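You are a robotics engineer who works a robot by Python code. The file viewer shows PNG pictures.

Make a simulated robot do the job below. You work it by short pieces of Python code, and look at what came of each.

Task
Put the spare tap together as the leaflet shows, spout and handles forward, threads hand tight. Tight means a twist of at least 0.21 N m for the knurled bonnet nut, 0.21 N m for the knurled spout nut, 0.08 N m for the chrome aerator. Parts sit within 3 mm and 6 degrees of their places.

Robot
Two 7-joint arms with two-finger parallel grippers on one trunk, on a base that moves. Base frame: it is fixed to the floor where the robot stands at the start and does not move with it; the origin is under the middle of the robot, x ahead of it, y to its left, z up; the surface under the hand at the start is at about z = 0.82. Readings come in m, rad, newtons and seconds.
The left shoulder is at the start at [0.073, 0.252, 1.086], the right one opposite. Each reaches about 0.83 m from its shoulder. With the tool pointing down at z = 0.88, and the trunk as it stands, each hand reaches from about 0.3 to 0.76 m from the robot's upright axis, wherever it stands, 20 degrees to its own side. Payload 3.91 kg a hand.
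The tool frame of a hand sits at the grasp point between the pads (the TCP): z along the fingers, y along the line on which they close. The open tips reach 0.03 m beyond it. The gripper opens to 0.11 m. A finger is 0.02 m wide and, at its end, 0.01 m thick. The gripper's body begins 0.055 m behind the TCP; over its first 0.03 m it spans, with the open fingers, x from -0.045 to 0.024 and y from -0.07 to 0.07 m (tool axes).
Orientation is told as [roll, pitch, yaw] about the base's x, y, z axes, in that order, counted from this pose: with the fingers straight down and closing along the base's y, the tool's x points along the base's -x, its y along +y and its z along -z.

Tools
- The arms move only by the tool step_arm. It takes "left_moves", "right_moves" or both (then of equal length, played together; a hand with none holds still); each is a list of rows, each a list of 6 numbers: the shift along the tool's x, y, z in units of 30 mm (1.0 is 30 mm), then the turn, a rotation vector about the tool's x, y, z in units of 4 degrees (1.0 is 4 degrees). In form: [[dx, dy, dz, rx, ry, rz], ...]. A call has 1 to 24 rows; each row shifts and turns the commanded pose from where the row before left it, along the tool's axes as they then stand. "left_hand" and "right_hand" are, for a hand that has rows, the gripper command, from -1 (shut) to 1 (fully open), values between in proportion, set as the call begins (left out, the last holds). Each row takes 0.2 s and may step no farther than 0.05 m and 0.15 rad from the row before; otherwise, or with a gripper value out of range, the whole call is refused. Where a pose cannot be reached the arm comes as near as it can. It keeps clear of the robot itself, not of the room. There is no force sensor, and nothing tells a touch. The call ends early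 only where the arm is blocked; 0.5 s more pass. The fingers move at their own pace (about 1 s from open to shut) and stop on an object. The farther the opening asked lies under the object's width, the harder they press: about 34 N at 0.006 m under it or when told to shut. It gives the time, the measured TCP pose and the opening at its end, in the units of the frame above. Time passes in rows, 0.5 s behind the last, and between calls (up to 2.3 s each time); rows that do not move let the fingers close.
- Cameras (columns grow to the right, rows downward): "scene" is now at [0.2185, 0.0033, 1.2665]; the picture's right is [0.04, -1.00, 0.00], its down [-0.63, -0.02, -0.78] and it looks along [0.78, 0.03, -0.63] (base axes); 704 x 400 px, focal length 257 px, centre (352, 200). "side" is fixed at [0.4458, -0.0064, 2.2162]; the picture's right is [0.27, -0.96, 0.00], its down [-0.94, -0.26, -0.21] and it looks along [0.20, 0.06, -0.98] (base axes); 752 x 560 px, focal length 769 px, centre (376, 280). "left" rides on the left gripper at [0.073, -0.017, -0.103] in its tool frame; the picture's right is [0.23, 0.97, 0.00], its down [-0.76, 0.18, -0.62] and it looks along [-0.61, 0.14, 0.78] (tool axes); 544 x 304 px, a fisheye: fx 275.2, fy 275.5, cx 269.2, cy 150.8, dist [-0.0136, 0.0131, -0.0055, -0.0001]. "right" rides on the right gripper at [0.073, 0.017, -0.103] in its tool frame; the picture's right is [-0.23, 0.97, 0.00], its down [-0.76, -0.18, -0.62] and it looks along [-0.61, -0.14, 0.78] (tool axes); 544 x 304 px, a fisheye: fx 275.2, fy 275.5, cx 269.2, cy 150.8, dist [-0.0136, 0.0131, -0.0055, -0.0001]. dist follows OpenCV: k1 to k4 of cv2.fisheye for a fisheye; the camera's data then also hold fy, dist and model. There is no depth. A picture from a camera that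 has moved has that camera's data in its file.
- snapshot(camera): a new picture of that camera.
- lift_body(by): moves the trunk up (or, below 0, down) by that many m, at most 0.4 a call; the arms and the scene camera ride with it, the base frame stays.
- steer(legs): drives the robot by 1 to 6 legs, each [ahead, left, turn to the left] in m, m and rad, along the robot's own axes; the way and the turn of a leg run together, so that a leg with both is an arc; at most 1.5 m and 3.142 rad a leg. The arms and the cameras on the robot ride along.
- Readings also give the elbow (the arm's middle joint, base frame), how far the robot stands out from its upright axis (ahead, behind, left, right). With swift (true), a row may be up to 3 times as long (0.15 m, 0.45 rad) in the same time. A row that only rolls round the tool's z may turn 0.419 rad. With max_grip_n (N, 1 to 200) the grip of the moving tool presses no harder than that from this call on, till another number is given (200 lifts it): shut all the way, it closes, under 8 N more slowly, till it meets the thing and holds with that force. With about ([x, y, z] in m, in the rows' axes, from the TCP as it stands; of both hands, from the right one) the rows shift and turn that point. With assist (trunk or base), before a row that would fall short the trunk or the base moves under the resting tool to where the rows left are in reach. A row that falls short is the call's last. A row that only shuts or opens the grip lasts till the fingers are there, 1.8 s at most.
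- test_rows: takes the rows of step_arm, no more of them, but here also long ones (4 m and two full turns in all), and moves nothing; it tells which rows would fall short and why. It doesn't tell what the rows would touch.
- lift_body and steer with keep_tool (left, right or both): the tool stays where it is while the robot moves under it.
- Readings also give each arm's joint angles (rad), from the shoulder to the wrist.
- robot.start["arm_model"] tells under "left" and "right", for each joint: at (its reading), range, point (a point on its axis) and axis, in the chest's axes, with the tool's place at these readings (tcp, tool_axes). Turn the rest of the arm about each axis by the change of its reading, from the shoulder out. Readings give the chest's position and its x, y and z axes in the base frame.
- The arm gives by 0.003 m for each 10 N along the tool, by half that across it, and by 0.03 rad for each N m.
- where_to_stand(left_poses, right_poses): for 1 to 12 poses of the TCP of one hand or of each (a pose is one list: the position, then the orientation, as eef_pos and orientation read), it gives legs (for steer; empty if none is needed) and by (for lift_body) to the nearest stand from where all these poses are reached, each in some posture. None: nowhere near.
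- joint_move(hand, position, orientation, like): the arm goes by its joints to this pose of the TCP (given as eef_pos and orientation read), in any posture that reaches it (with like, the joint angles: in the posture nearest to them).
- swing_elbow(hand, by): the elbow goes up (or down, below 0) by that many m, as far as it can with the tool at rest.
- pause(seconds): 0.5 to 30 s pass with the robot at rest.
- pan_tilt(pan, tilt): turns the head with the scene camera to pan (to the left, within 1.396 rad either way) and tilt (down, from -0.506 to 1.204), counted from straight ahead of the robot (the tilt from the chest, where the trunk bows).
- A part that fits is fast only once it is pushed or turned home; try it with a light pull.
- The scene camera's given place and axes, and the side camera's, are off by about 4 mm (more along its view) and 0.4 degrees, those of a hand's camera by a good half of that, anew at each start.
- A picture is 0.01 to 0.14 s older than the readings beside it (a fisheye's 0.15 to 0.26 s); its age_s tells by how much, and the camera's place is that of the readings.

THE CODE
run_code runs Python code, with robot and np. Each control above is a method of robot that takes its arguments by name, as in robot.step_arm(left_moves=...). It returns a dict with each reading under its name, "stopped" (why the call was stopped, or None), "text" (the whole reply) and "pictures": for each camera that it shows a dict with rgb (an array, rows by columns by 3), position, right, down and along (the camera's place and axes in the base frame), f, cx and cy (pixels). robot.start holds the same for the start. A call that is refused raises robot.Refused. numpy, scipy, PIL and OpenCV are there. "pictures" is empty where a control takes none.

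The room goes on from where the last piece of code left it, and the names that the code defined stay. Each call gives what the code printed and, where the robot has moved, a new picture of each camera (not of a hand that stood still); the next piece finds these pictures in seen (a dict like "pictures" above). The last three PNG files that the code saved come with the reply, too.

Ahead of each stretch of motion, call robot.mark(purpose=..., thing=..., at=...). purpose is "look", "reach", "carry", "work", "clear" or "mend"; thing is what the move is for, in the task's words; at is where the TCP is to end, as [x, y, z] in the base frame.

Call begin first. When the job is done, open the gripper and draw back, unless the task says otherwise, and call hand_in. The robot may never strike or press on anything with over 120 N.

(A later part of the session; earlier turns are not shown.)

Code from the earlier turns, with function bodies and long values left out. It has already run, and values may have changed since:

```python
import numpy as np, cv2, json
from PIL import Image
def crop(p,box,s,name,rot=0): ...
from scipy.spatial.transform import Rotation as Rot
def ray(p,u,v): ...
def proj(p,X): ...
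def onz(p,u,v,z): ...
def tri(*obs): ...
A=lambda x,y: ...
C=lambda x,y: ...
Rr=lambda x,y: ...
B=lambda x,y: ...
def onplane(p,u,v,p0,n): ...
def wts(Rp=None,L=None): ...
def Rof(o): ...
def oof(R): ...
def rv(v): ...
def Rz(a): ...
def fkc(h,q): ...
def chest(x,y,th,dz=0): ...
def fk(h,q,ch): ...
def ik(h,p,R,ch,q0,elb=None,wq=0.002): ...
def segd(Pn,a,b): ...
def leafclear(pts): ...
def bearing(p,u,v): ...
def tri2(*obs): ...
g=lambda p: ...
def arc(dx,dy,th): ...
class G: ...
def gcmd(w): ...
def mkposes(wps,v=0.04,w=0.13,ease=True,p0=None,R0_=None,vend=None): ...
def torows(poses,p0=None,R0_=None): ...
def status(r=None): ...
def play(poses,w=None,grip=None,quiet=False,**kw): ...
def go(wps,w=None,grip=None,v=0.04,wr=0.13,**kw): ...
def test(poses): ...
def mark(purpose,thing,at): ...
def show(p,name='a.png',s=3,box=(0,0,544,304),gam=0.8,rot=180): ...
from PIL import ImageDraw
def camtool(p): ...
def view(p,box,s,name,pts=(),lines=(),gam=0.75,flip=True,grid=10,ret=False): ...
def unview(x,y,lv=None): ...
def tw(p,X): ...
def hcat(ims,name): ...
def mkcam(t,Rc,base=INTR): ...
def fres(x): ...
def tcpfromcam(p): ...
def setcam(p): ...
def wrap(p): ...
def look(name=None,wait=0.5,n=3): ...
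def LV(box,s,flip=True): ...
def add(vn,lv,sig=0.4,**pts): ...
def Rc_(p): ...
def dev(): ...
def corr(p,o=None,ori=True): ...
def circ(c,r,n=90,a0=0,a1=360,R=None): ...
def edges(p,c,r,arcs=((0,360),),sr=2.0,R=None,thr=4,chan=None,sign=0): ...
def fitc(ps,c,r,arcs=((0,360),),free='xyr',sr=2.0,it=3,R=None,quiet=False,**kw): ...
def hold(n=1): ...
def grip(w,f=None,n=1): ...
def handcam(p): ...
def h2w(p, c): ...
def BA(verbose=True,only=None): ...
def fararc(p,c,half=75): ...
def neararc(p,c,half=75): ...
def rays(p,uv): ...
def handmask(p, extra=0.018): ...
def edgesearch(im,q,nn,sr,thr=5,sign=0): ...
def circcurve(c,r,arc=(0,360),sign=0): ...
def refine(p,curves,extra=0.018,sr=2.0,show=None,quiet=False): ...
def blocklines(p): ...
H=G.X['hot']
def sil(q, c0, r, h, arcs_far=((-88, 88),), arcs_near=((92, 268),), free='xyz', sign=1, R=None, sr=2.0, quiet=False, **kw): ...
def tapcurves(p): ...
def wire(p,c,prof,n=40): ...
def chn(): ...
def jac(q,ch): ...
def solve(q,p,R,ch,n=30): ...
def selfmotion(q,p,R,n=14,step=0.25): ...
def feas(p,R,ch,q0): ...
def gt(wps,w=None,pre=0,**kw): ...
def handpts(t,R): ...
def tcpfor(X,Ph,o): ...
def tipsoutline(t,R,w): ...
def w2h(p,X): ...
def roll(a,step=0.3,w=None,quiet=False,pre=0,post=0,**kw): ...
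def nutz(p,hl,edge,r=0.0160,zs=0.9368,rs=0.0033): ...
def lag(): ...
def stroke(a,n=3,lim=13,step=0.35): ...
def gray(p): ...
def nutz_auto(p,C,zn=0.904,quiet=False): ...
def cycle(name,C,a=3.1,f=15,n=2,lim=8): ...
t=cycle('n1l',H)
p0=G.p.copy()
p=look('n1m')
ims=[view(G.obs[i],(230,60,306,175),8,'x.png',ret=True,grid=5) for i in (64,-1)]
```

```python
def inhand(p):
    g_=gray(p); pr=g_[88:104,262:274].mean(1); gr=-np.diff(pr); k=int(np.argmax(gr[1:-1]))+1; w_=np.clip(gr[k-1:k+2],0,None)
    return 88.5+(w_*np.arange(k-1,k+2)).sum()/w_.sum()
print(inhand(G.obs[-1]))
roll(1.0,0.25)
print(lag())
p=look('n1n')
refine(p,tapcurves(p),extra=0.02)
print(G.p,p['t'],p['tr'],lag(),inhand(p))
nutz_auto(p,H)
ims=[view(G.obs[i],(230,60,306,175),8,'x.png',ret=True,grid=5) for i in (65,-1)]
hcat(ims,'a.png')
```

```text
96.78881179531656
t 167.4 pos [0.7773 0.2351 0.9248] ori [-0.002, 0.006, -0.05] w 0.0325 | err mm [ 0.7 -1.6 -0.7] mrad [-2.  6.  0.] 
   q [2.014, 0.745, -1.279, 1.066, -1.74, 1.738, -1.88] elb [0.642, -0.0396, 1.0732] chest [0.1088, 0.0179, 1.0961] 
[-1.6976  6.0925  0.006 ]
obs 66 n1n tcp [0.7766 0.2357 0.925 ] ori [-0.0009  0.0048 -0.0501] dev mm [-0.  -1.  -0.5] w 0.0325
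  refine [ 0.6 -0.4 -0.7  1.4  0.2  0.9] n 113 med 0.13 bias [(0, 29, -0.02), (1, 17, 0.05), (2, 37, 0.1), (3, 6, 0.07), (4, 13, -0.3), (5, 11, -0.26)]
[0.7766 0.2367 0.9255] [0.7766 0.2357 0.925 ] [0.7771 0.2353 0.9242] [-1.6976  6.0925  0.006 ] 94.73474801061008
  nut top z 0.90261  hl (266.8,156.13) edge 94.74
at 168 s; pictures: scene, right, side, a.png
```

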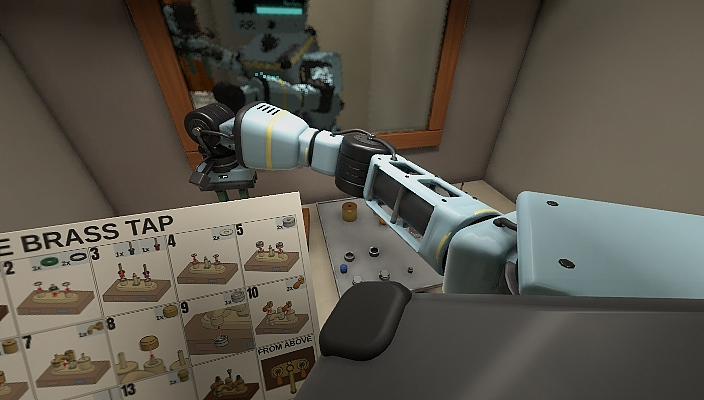

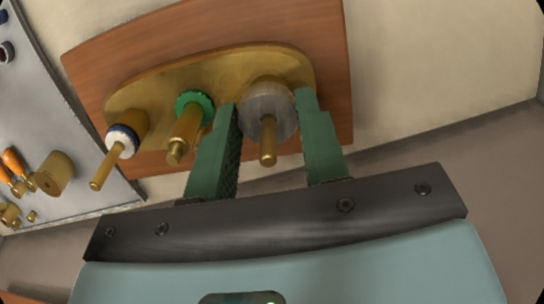

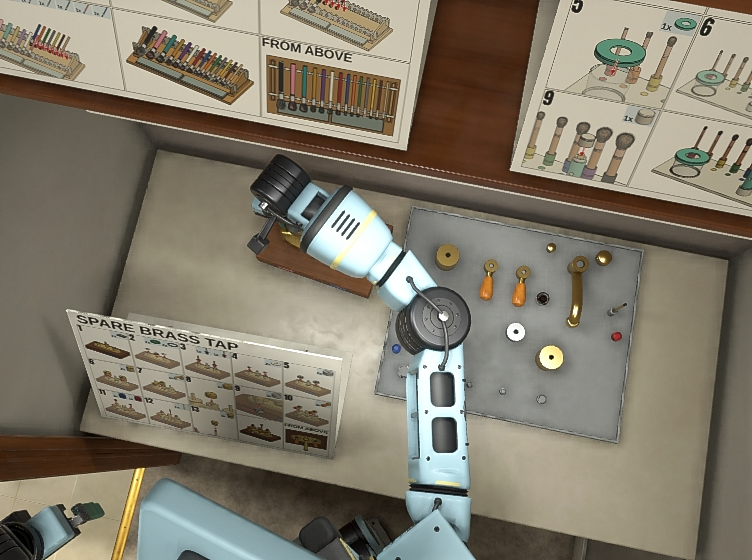

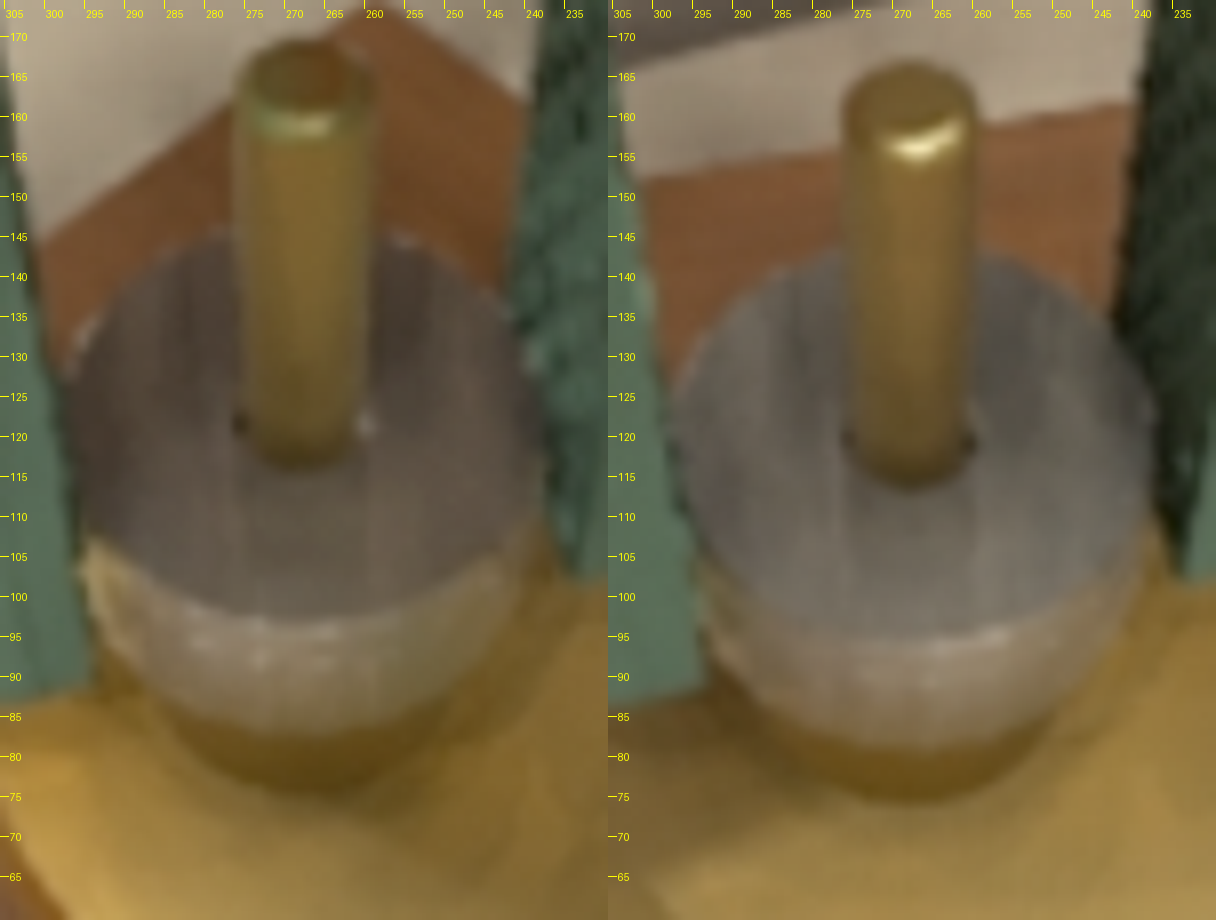

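```python
grip(0,27)
play([(G.p+[0,0,-0.0045],G.R)])
p=look('n1o'); refine(p,tapcurves(p),extra=0.02)
print(G.p,p['tr'],lag(),inhand(p)); nutz_auto(p,H)
roll(0.4,0.2)
print(lag())
p=look('n1p'); refine(p,tapcurves(p),extra=0.02)
print(G.p,p['tr'],lag(),inhand(p)); nutz_auto(p,H)
ims=[view(G.obs[i],(230,60,306,175),8,'x.png',ret=True,grid=5) for i in (-2,-1)]
hcat(ims,'a.png')
```

```text
t 168.2 pos [0.7774 0.2351 0.9249] ori [-0.002, 0.006, -0.05] w 0.0321 | err mm [ 0.8 -1.6 -0.6] mrad [-2.  6.  0.] 
   q [2.016, 0.745, -1.279, 1.063, -1.74, 1.74, -1.881] elb [0.642, -0.0396, 1.0732] chest [0.1087, 0.0178, 1.0961] 
t 169.1 pos [0.7773 0.2351 0.9248] ori [-0.002, 0.006, -0.05] w 0.032 | err mm [ 0.7 -1.6  3.8] mrad [-2.  6.  0.] 
   q [2.014, 0.744, -1.279, 1.059, -1.742, 1.738, -1.885] elb [0.645, -0.0367, 1.0726] chest [0.108, 0.0176, 1.0962] 
obs 67 n1o tcp [0.7766 0.2357 0.9249] ori [-0.001   0.0045 -0.0494] dev mm [ 0.  -1.   3.9] w 0.032
  refine [ 0.5 -0.4 -0.7  1.1  0.3  1. ] n 112 med 0.13 bias [(0, 30, -0.0), (1, 17, 0.08), (2, 37, 0.09), (3, 6, 0.1), (4, 13, -0.44), (5, 9, -0.28)]
[0.7766 0.2367 0.921 ] [0.7771 0.2354 0.9242] [-1.6976  6.0925  0.006 ] 94.75068119891009
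  nut top z 0.90259  hl (266.7,156.17) edge 94.75
t 170.4 pos [0.7774 0.2353 0.9248] ori [-0.003, 0.002, -0.45] w 0.032 | err mm [ 0.8 -1.4  3.8] mrad [-2.  3.  0.] 
   q [2.005, 0.74, -1.262, 1.056, -1.752, 1.744, -1.491] elb [0.6416, -0.0344, 1.0662] chest [0.1083, 0.0182, 1.0954] 
[-1.8314  3.1058  0.003 ]
obs 68 n1p tcp [0.777  0.2368 0.9236] ori [-0.0031  0.0016 -0.4485] dev mm [0.4 0.1 2.6] w 0.032
  refine [ 0.6 -1.  -0.4 -0.4 -0.3 -0.1] n 117 med 0.14 bias [(0, 27, 0.08), (1, 14, 0.01), (2, 25, -0.05), (3, 30, 0.04), (4, 6, 0.19), (5, 11, -0.12), (6, 4, 0.28)]
[0.7766 0.2367 0.921 ] [0.7776 0.2359 0.9233] [-1.8314  3.1058  0.003 ] 94.60108303249098
  nut top z 0.90429  hl (266.9,155.24) edge 94.59
at 171 s; pictures: scene, right, side, a.png
```

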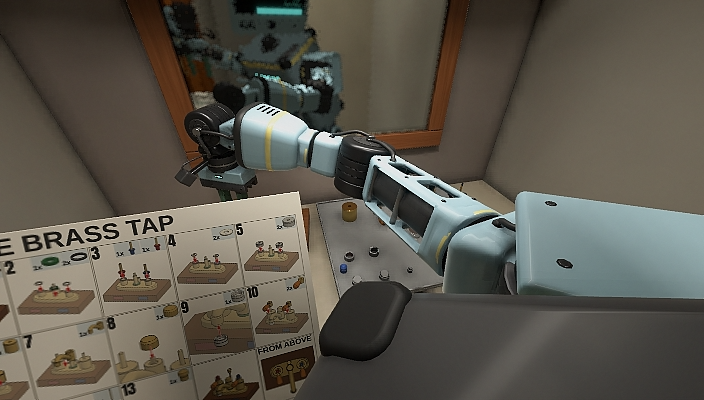

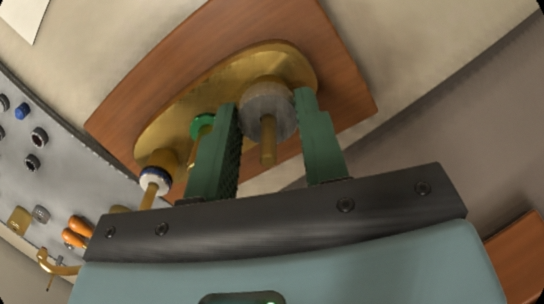

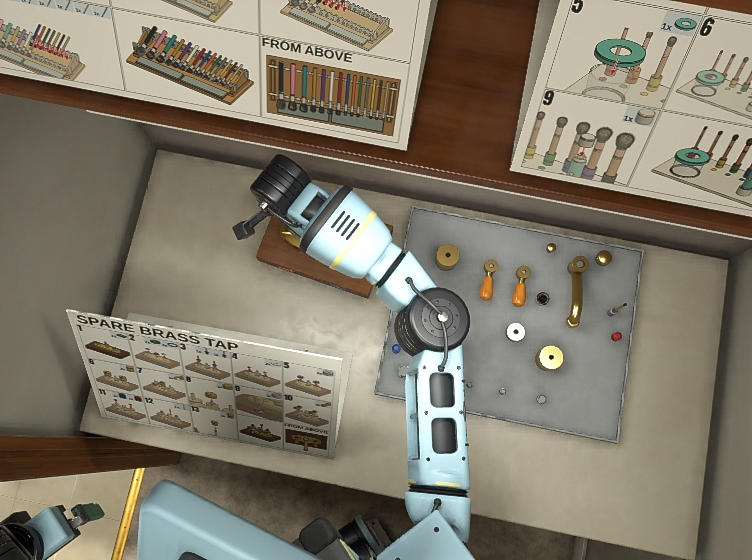

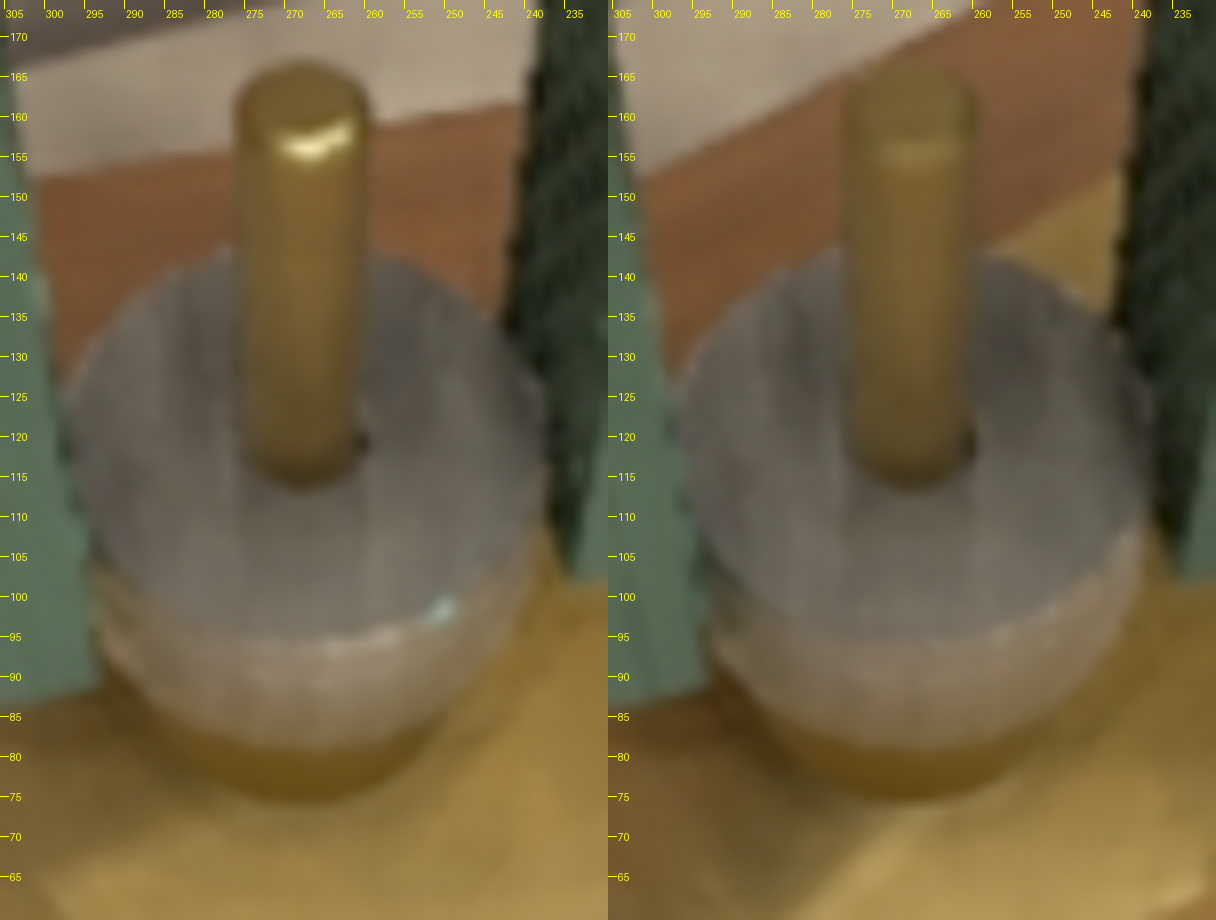

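```python
for k in range(2):
    roll(0.85,0.3)
    l=lag(); print(l)
    p=look('n1q%d'%k); refine(p,tapcurves(p),extra=0.02)
    print(G.p,p['tr'],lag(),inhand(p))
    if l[2]>10: break
ims=[view(G.obs[i],(230,60,306,175),6,'x.png',ret=True,grid=5) for i in (-3,-2,-1)]
hcat(ims,'a.png')
```

```text
t 172.0 pos [0.7777 0.2354 0.9245] ori [0.004, 0.009, -1.298] w 0.032 | err mm [ 1.1 -1.3  3.5] mrad [10. -1.  2.] 
   q [1.983, 0.744, -1.218, 1.072, -1.78, 1.751, -0.637] elb [0.6448, -0.0394, 1.0614] chest [0.1087, 0.0184, 1.0954] 
[ 9.7434 -1.437   1.982 ]
obs 69 n1q0 tcp [0.7767 0.2372 0.9237] ori [ 0.0052  0.009  -1.2983] dev mm [0.2 0.4 2.7] w 0.032
  refine [ 1.1 -0.2 -0.2 -0.2 -0.9 -0.6] n 43 med 0.09 bias [(0, 15, -0.01), (2, 25, 0.08), (5, 3, -0.24)]
[0.7766 0.2367 0.921 ] [0.7778 0.2369 0.9235] [10.2804 -3.3635  1.973 ] 94.46398104265403
t 173.4 pos [0.7769 0.2371 0.9248] ori [-0.001, 0.008, -2.148] w 0.032 | err mm [0.3 0.4 3.8] mrad [ 7. -4.  2.] 
   q [1.984, 0.742, -1.216, 1.072, -1.785, 1.754, 0.215] elb [0.6413, -0.0377, 1.0621] chest [0.1092, 0.0183, 1.0949] 
[ 7.2461 -3.5347  2.004 ]
obs 70 n1q1 tcp [0.778  0.2361 0.9246] ori [ 0.0001  0.0087 -2.1502] dev mm [ 1.4 -0.7  3.6] w 0.032
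  refine [-0.1 -0.2 -1.5 -0.  -0.6 -0.7] n 47 med 0.41 bias [(0, 28, 0.3), (2, 13, 0.44), (3, 6, -0.04)]
[0.7766 0.2367 0.921 ] [0.7779 0.2358 0.9231] [ 7.2461 -3.5347  2.004 ] 97.94761904761904
at 174 s; pictures: scene, right, side, a.png
```

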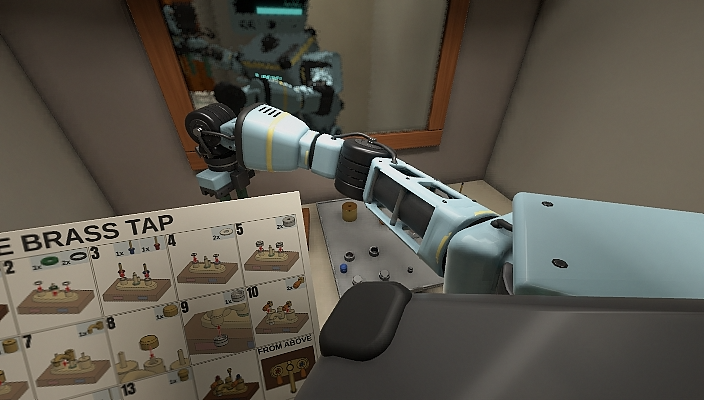

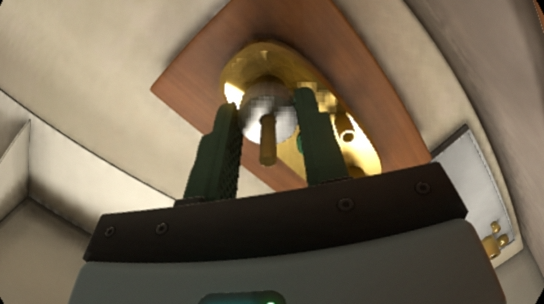

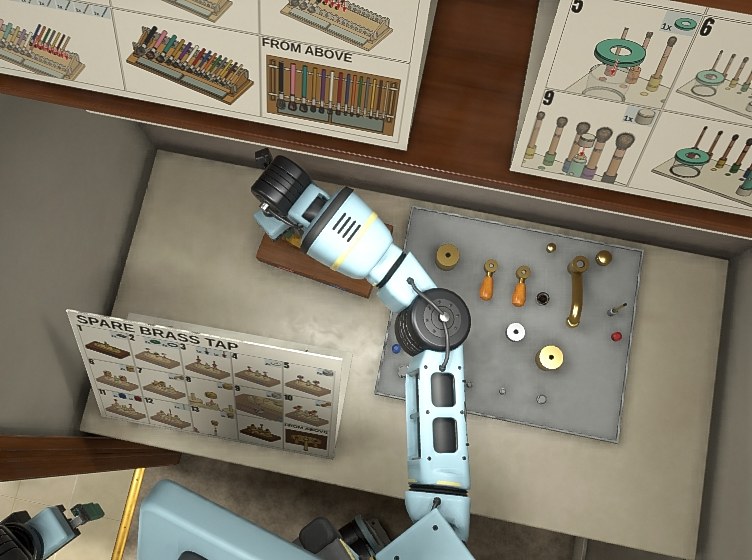

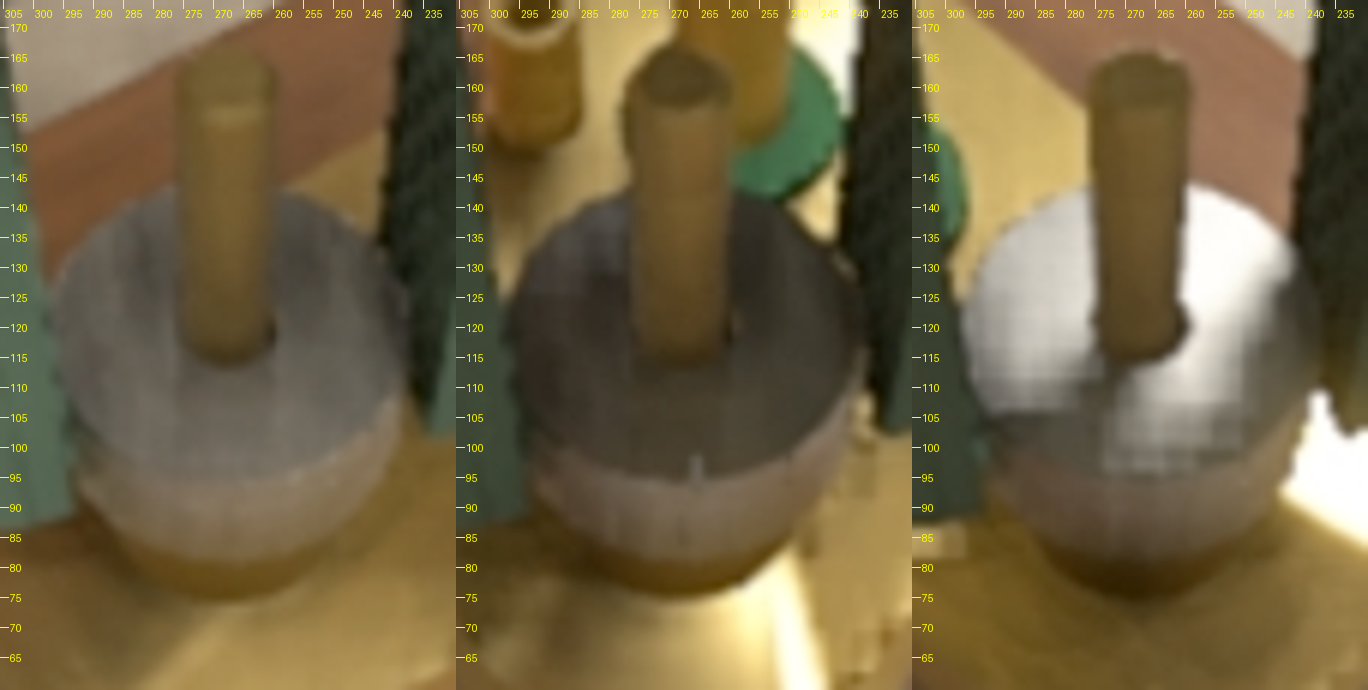

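```python
def rollrows(a,step): 
    n=int(np.ceil(abs(a)/step-1e-9)); return [[0,0,0,0,0,float(np.degrees(a/n)/4)] for _ in range(n)]
def rawrows(rows,w=None,**kw):
    args=dict(right_moves=rows,**kw)
    if w is not None: args['right_hand']=gcmd(w)
    r=robot.step_arm(**args); G.r=r
    for row in rows:
        G.p=G.p+G.R@(np.array(row[:3])*0.03); G.R=G.R@Rot.from_rotvec(np.radians(np.array(row[3:])*4)).as_matrix()
    if r['stopped']: print('STOPPED',r['stopped'],r['text'][:600]); raise RuntimeError('stopped')
    return r
Z6=[0,0,0,0,0,0]
def back(a,w,up=0.0):
    rows=[Z6]+([[0,0,-up/0.03,0,0,float(np.degrees(-0.12)/4)]]+rollrows(-(a-0.12),0.41) if up else rollrows(-a,0.41))
    return rawrows(rows,w=w)
def fwd(a,f,down=0.0,step=0.35):
    rows=[Z6]+([[0,0,down/0.03,0,0,float(np.degrees(0.12)/4)]]+rollrows(a-0.12,step) if down else rollrows(a,step))
    return rawrows(rows,w=0,max_grip_n=f)
def stemtop(p):
    pass
back(3.1,0.040,up=0.001)
p=look('n1r'); refine(p,tapcurves(p),extra=0.02); nutz_auto(p,H); print(inhand(p))
fwd(1.0,27,down=0.003); print(lag())
p=look('n1s'); refine(p,tapcurves(p),extra=0.02); nutz_auto(p,H); print(inhand(p))
roll(2.1,0.35); print(lag())
p=look('n1t')
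ims=[view(G.obs[i],(230,60,306,175),5,'x.png',ret=True,grid=5) for i in (60,70,-1)]
hcat(ims,'a.png')
```

```text
obs 71 n1r tcp [0.7773 0.2361 0.923 ] ori [-0.0011 -0.0022  0.9482] dev mm [ 0.7 -0.6  1. ] w 0.0398
  refine [ 0.8 -0.5 -1.2  0.5  0.2 -0.4] n 89 med 0.16 bias [(0, 23, -0.08), (1, 29, 0.13), (2, 2, -0.17), (3, 12, 0.21), (4, 5, -0.27), (6, 18, -0.09)]
  nut top z 0.90312  hl (266.8,157.38) edge 94.68
94.7148916116871
[-0.1574 -2.9959 -5.    ]
obs 72 n1s tcp [0.7779 0.2364 0.9213] ori [-0.0009 -0.0031 -0.0526] dev mm [ 1.3 -0.3  2.3] w 0.0319
  refine [ 0.  -0.8  0.3  0.3  1.1  0.6] n 106 med 0.16 bias [(0, 31, -0.02), (1, 17, 0.2), (2, 36, 0.01), (3, 6, -0.03), (4, 9, -0.69), (5, 7, -0.36)]
  nut top z 0.90178  hl (266.0,158.73) edge 94.72
94.74677419354839
t 182.0 pos [0.7775 0.2351 0.9225] ori [-0.001, -0.002, -2.144] w 0.0319 | err mm [ 0.9 -1.6  3.5] mrad [-1.  2.  6.] 
   q [1.972, 0.735, -1.204, 1.061, -1.796, 1.763, 0.206] elb [0.6424, -0.0353, 1.0633] chest [0.1084, 0.0183, 1.0969] 
[-1.1322  1.9282  5.999 ]
obs 73 n1t tcp [0.7773 0.2362 0.9212] ori [-0.0003 -0.0041 -2.1469] dev mm [ 0.7 -0.5  2.2] w 0.0319
at 183 s; pictures: scene, side, a.png
```

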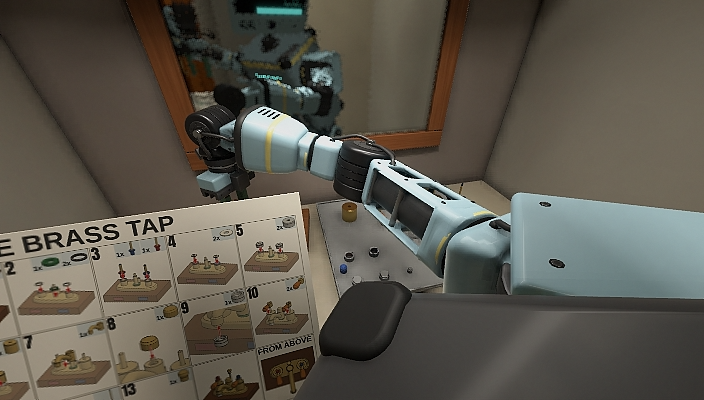

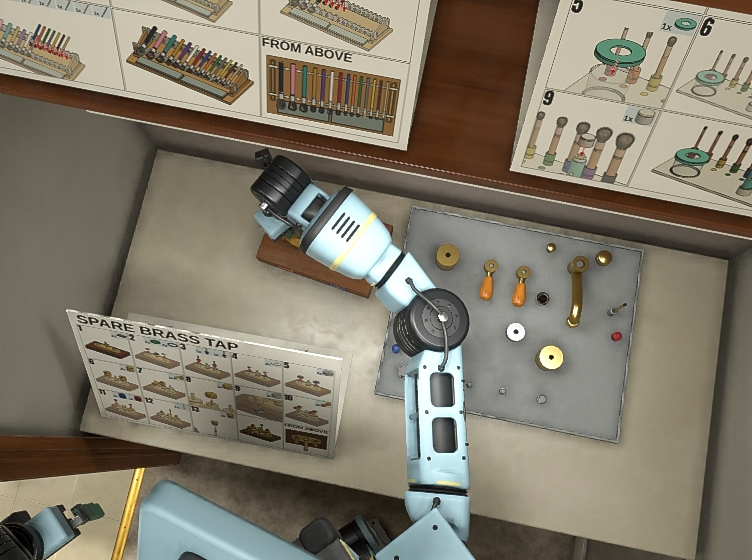

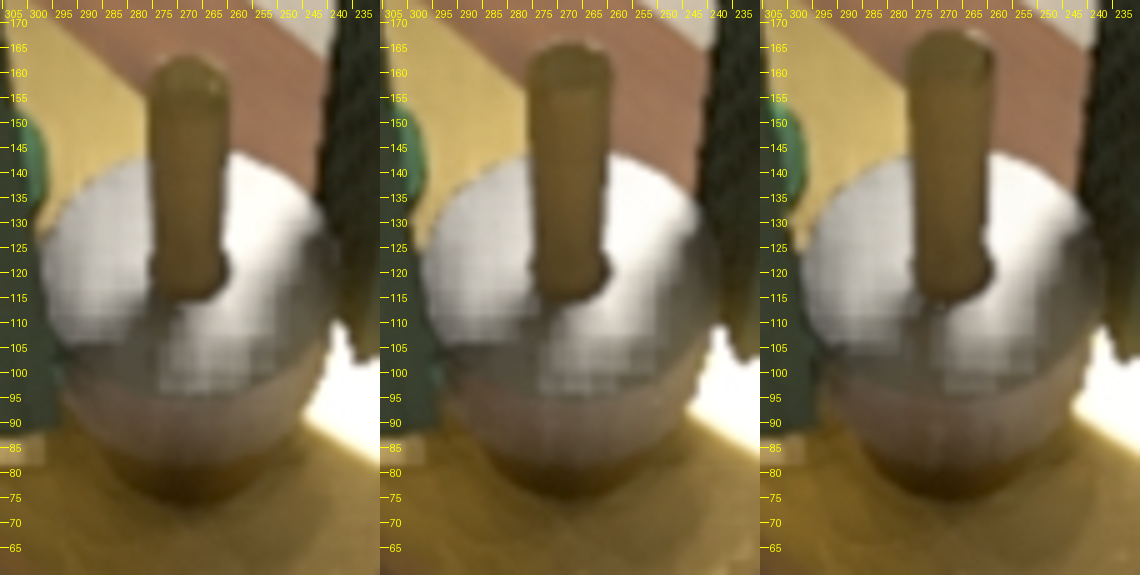

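```python
back(3.1,0.040,up=0.002)
p=look('n1u'); refine(p,tapcurves(p),extra=0.02); nutz_auto(p,H); print(inhand(p),G.p)
fwd(1.0,27,down=0.0035); print(lag())
p=look('n1v'); refine(p,tapcurves(p),extra=0.02); nutz_auto(p,H); print(inhand(p),lag(),p['tr'],G.p)
ims=[view(G.obs[i],(230,60,306,175),5,'x.png',ret=True,grid=5) for i in (71,-2,72,-1)]
hcat(ims,'a.png')
```

```text
obs 74 n1u tcp [0.7777 0.2363 0.9208] ori [0.0004 0.0004 0.9485] dev mm [ 1.1 -0.4 -0.2] w 0.04
  refine [-0.1 -0.9 -0.4  0.2  0.2 -0.2] n 84 med 0.13 bias [(0, 23, 0.01), (1, 29, 0.07), (2, 2, -0.28), (3, 12, 0.04), (6, 18, -0.02)]
  nut top z 0.90587  hl (268.3,157.23) edge 96.36
96.37770382695507 [0.7766 0.2367 0.921 ]
[ 0.9488 -1.0487  0.0005]
obs 75 n1v tcp [0.778  0.2349 0.9207] ori [-0.0009 -0.0034 -0.0519] dev mm [ 1.4 -1.8  3.2] w 0.0321
  refine [-0.6  0.5 -0.3  1.8  1.8  0.7] n 104 med 0.21 bias [(0, 30, -0.09), (1, 17, 0.36), (2, 33, 0.04), (4, 12, -0.25), (5, 12, -0.25)]
  nut top z 0.90135  hl (266.9,161.37) edge 96.23
96.24647887323944 [-1.0497 -0.9477 -2.0005] [0.7773 0.2354 0.9204] [0.7766 0.2367 0.9175]
at 188 s; pictures: scene, right, side, a.png
```

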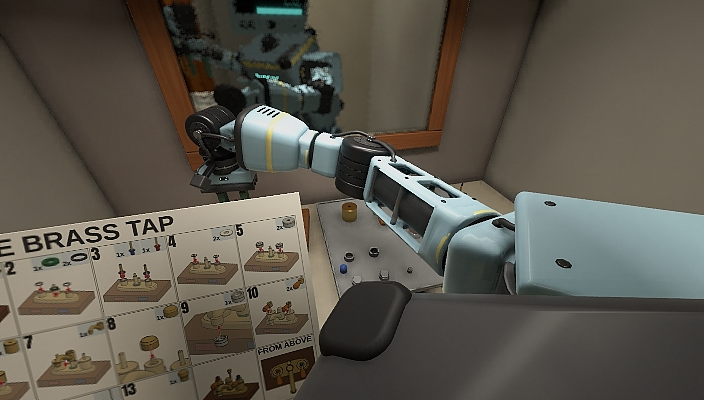

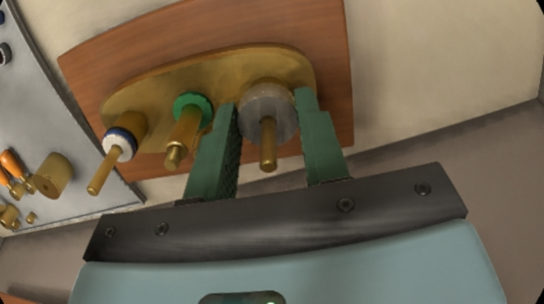

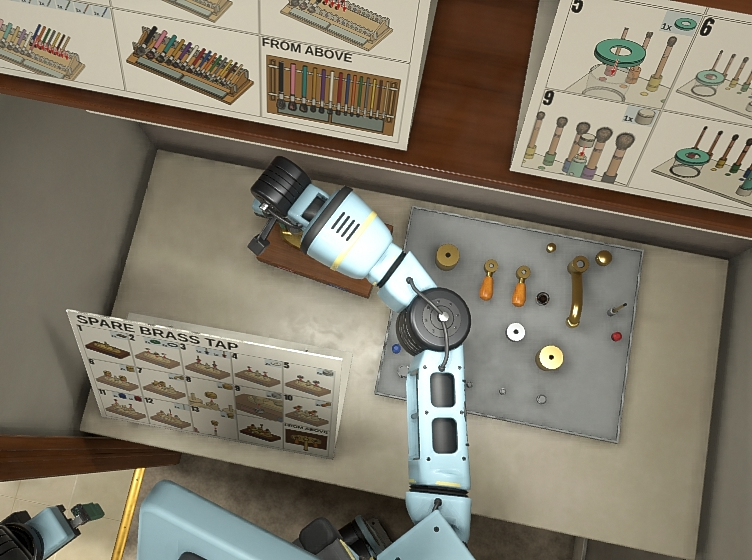

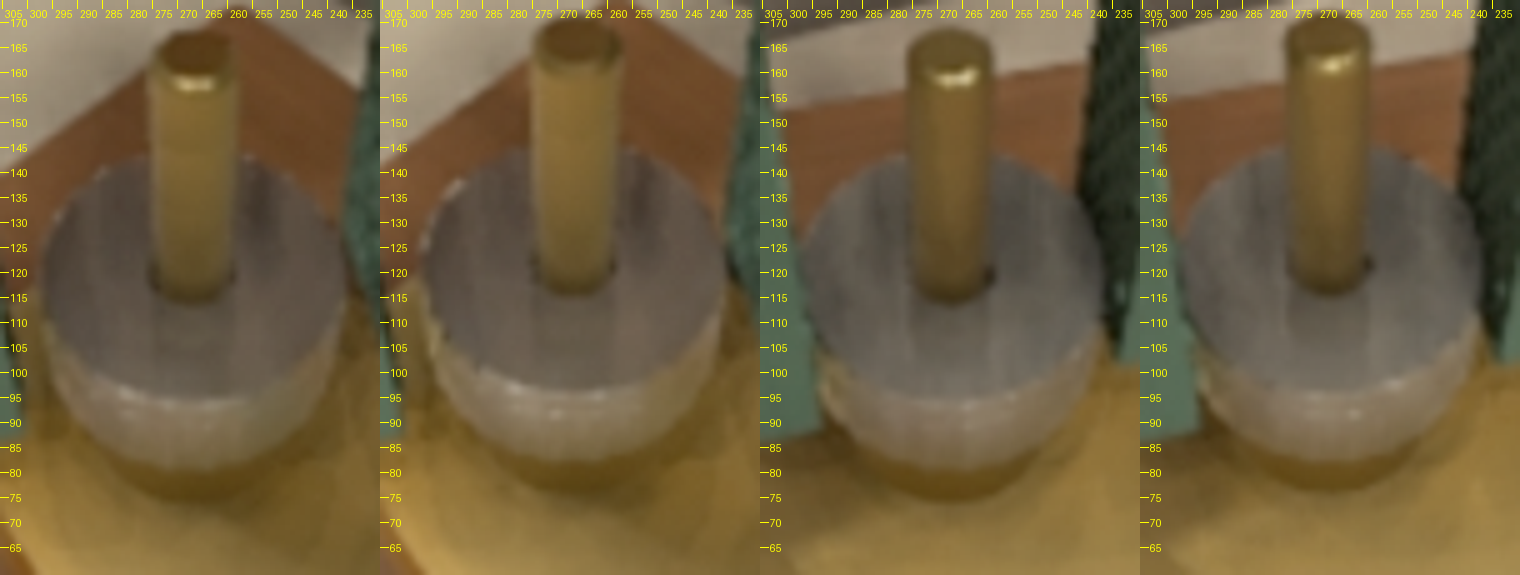

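```python
for k in range(2):
    roll(1.05,0.35)
    l=lag(); print(l)
    p=look('n1w%d'%k)
    print(G.p,lag(),inhand(p))
    if l[2]>10: break
ims=[view(G.obs[i],(230,60,306,175),5,'x.png',ret=True,grid=5) for i in (75,-2,73,-1)]
hcat(ims,'a.png')
```

```text
t 189.0 pos [0.7766 0.236  0.9215] ori [0.0, 0.0, -1.098] w 0.0321 | err mm [ 0.  -0.7  4. ] mrad [0. 0. 2.] 
   q [1.979, 0.737, -1.225, 1.061, -1.784, 1.751, -0.84] elb [0.641, -0.037, 1.0641] chest [0.1083, 0.0182, 1.097] 
[0. 0. 2.]
obs 76 n1w0 tcp [0.7764 0.2376 0.9208] ori [ 0.0007 -0.0009 -1.0978] dev mm [-0.1  0.9  3.3] w 0.0321
[0.7766 0.2367 0.9175] [0. 0. 2.] 96.19169675090252
t 190.6 pos [0.7771 0.2359 0.9212] ori [-0.002, -0.001, -2.148] w 0.0322 | err mm [ 0.5 -0.8  3.7] mrad [0. 2. 2.] 
   q [1.979, 0.737, -1.218, 1.059, -1.785, 1.754, 0.206] elb [0.6412, -0.035, 1.0625] chest [0.1083, 0.018, 1.0959] 
[0.2556 2.2214 1.999 ]
obs 77 n1w1 tcp [0.7772 0.2356 0.9203] ori [-0.0007  0.0018 -2.1498] dev mm [ 0.6 -1.1  2.8] w 0.0322
[0.7766 0.2367 0.9175] [0.8036 3.0585 0.9985] 96.30743982494529
at 191 s; pictures: scene, right, side, a.png
```

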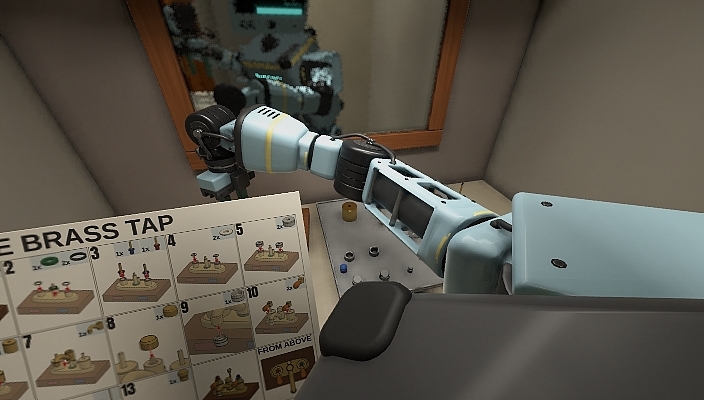

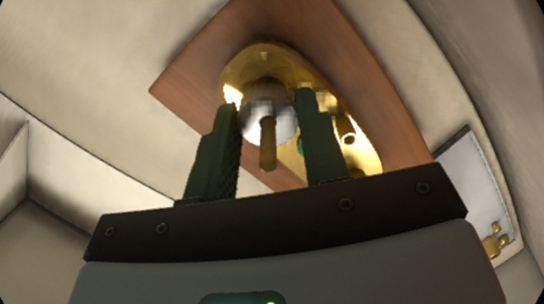

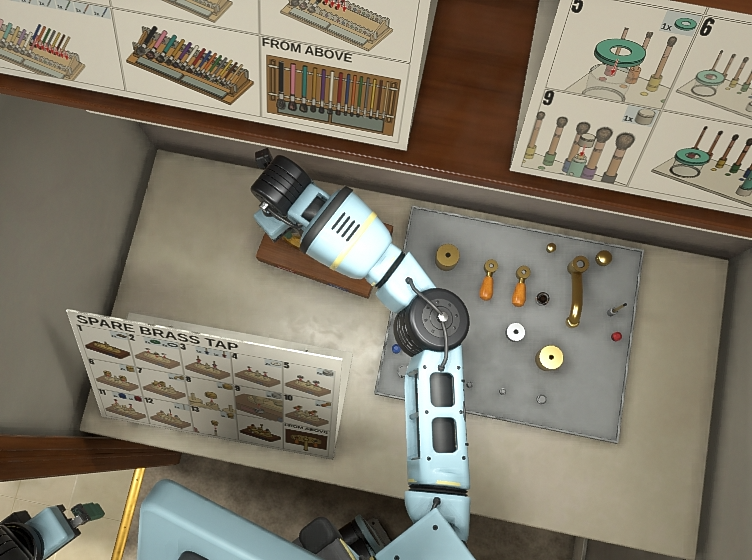

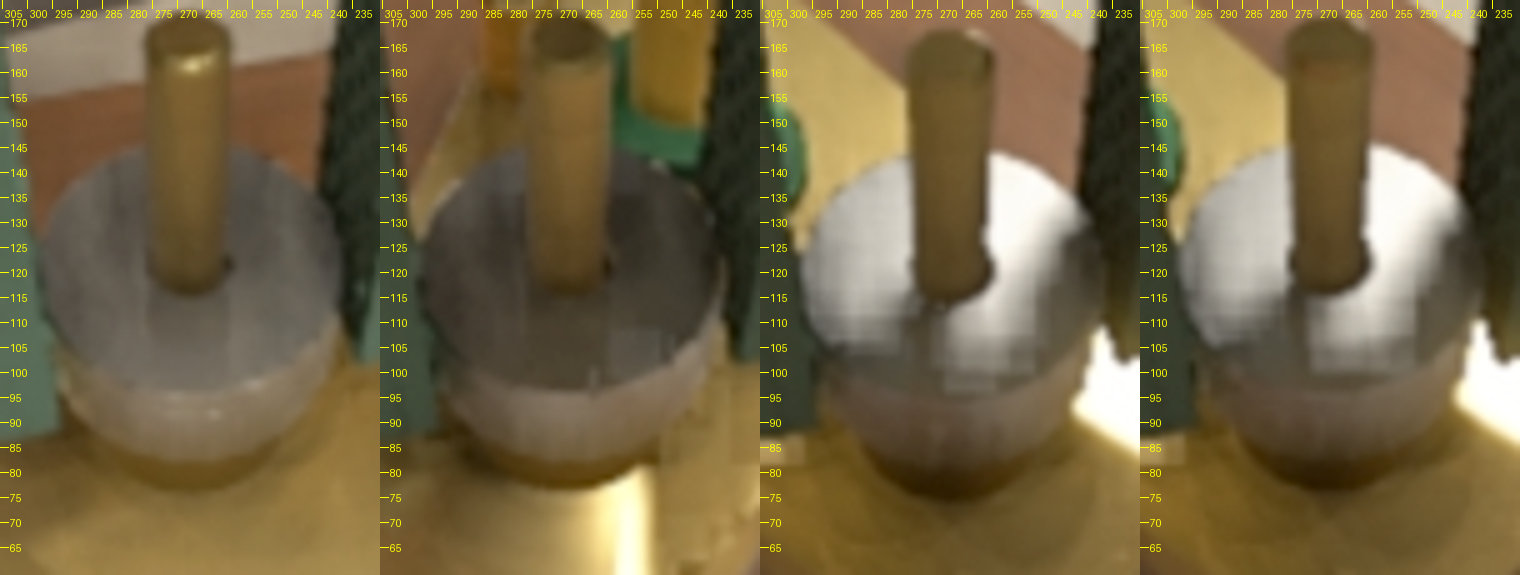

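```python
def profplot(ids,name,u=268,hw=3,v0=66,v1=176):
    W=1200;Hh=160
    im=Image.new('RGB',(W,Hh*len(ids)),'white'); d=ImageDraw.Draw(im)
    for j,i in enumerate(ids):
        rgb=G.obs[i]['rgb'].astype(float)
        for v in range(v0,v1,5):
            x=(v-v0)/(v1-v0)*W; d.line([(x,j*Hh),(x,(j+1)*Hh)],fill=(225,225,225)); d.text((x+1,j*Hh+1),str(v),fill='black')
        for ch,col in zip(range(3),('red','green','blue')):
            pr=rgb[v0:v1,u-hw:u+hw+1,ch].mean(1)
            d.line([((k)/(v1-v0)*W,(j+1)*Hh-pr[k]/200*Hh) for k in range(len(pr))],fill=col)
        d.text((W-120,j*Hh+20),'%d %s'%(i,G.obs[i]['name']),fill='black')
    im.save(name)
profplot([60,62,70,73,77],'a.png')
profplot([57,61,63,64,65,71,74],'b.png')
profplot([66,67,72,75],'c.png')
```

```text
at 191 s; pictures: a.png, b.png, c.png
```

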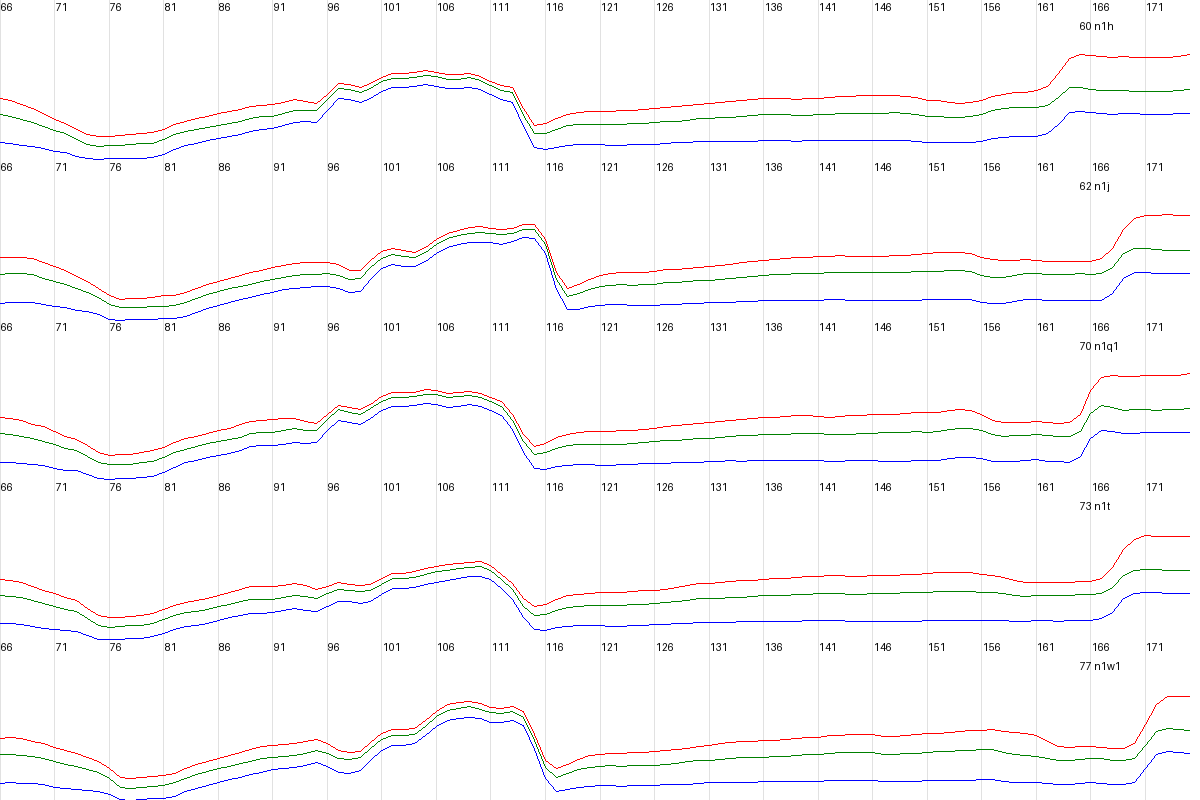

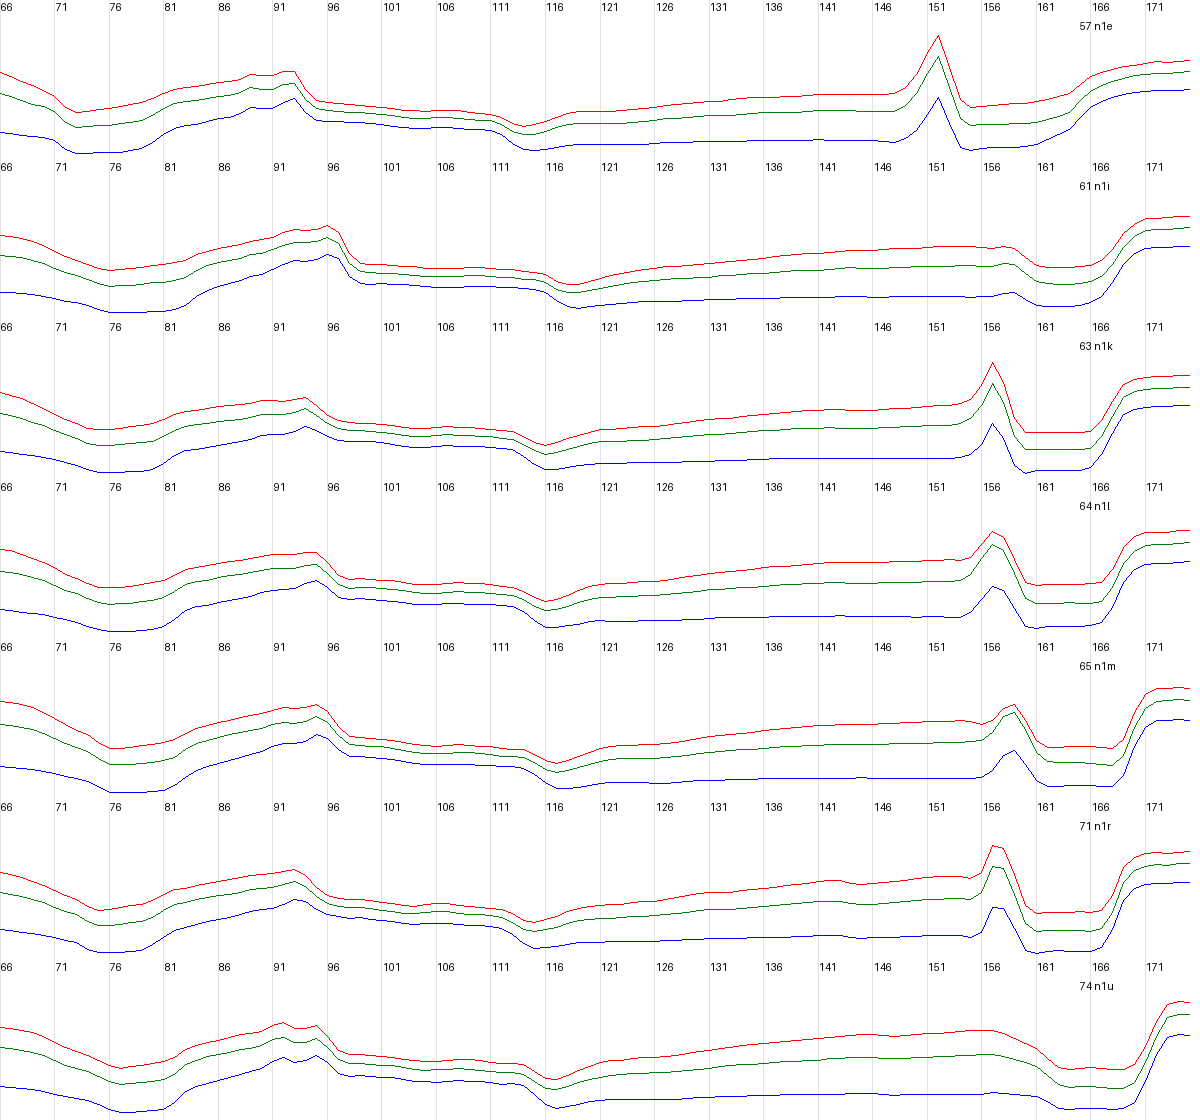

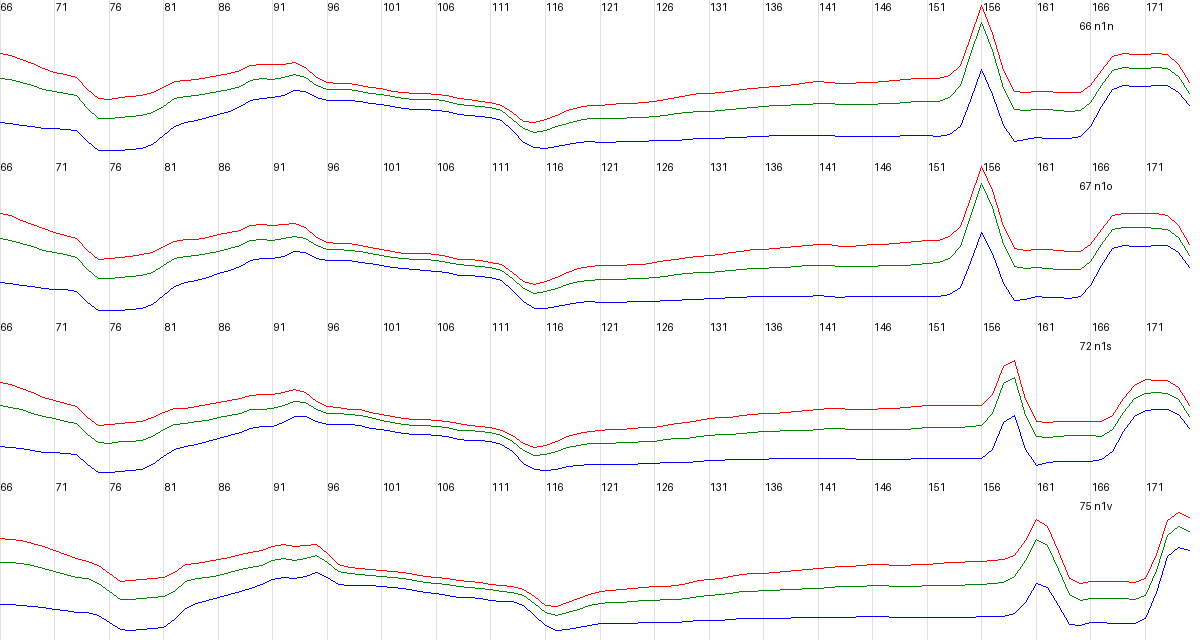

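```python
back(3.1,0.040,up=0.0025)
p=look('n1x'); refine(p,tapcurves(p),extra=0.02); print(inhand(p),G.p)
fwd(1.0,27,down=0.0035); print(lag())
p=look('n1y'); refine(p,tapcurves(p),extra=0.02); nutz_auto(p,H); print(inhand(p),lag(),p['tr'],G.p)
profplot([74,-2,75,-1],'a.png')
```

```text
obs 78 n1x tcp [0.7783 0.2346 0.9213] ori [ 0.0026 -0.0047  0.9487] dev mm [ 1.7 -2.2  1.3] w 0.0405
  refine [ 0.2 -0.2 -1.2  0.2  0.3  0.1] n 83 med 0.13 bias [(0, 22, 0.04), (1, 29, 0.1), (2, 1, -0.08), (3, 12, 0.13), (6, 19, 0.0)]
95.5658771280533 [0.7766 0.2367 0.92  ]
[ 0.91   -2.0425 11.001 ]
obs 79 n1y tcp [0.7774 0.2354 0.9197] ori [ 0.0012 -0.0018 -0.0497] dev mm [ 0.8 -1.3  3.2] w 0.0315
  refine [ 0.2 -0.1 -0.4  1.6  0.4  1.7] n 98 med 0.22 bias [(0, 30, -0.09), (1, 16, 0.05), (2, 32, 0.14), (4, 8, -0.62), (5, 12, -0.26)]
  nut top z 0.90079  hl (265.9,162.58) edge 96.30
96.28082191780823 [ 1.9976 -0.098   2.    ] [0.7776 0.2353 0.9193] [0.7766 0.2367 0.9165]
at 196 s; pictures: scene, right, side, a.png
```

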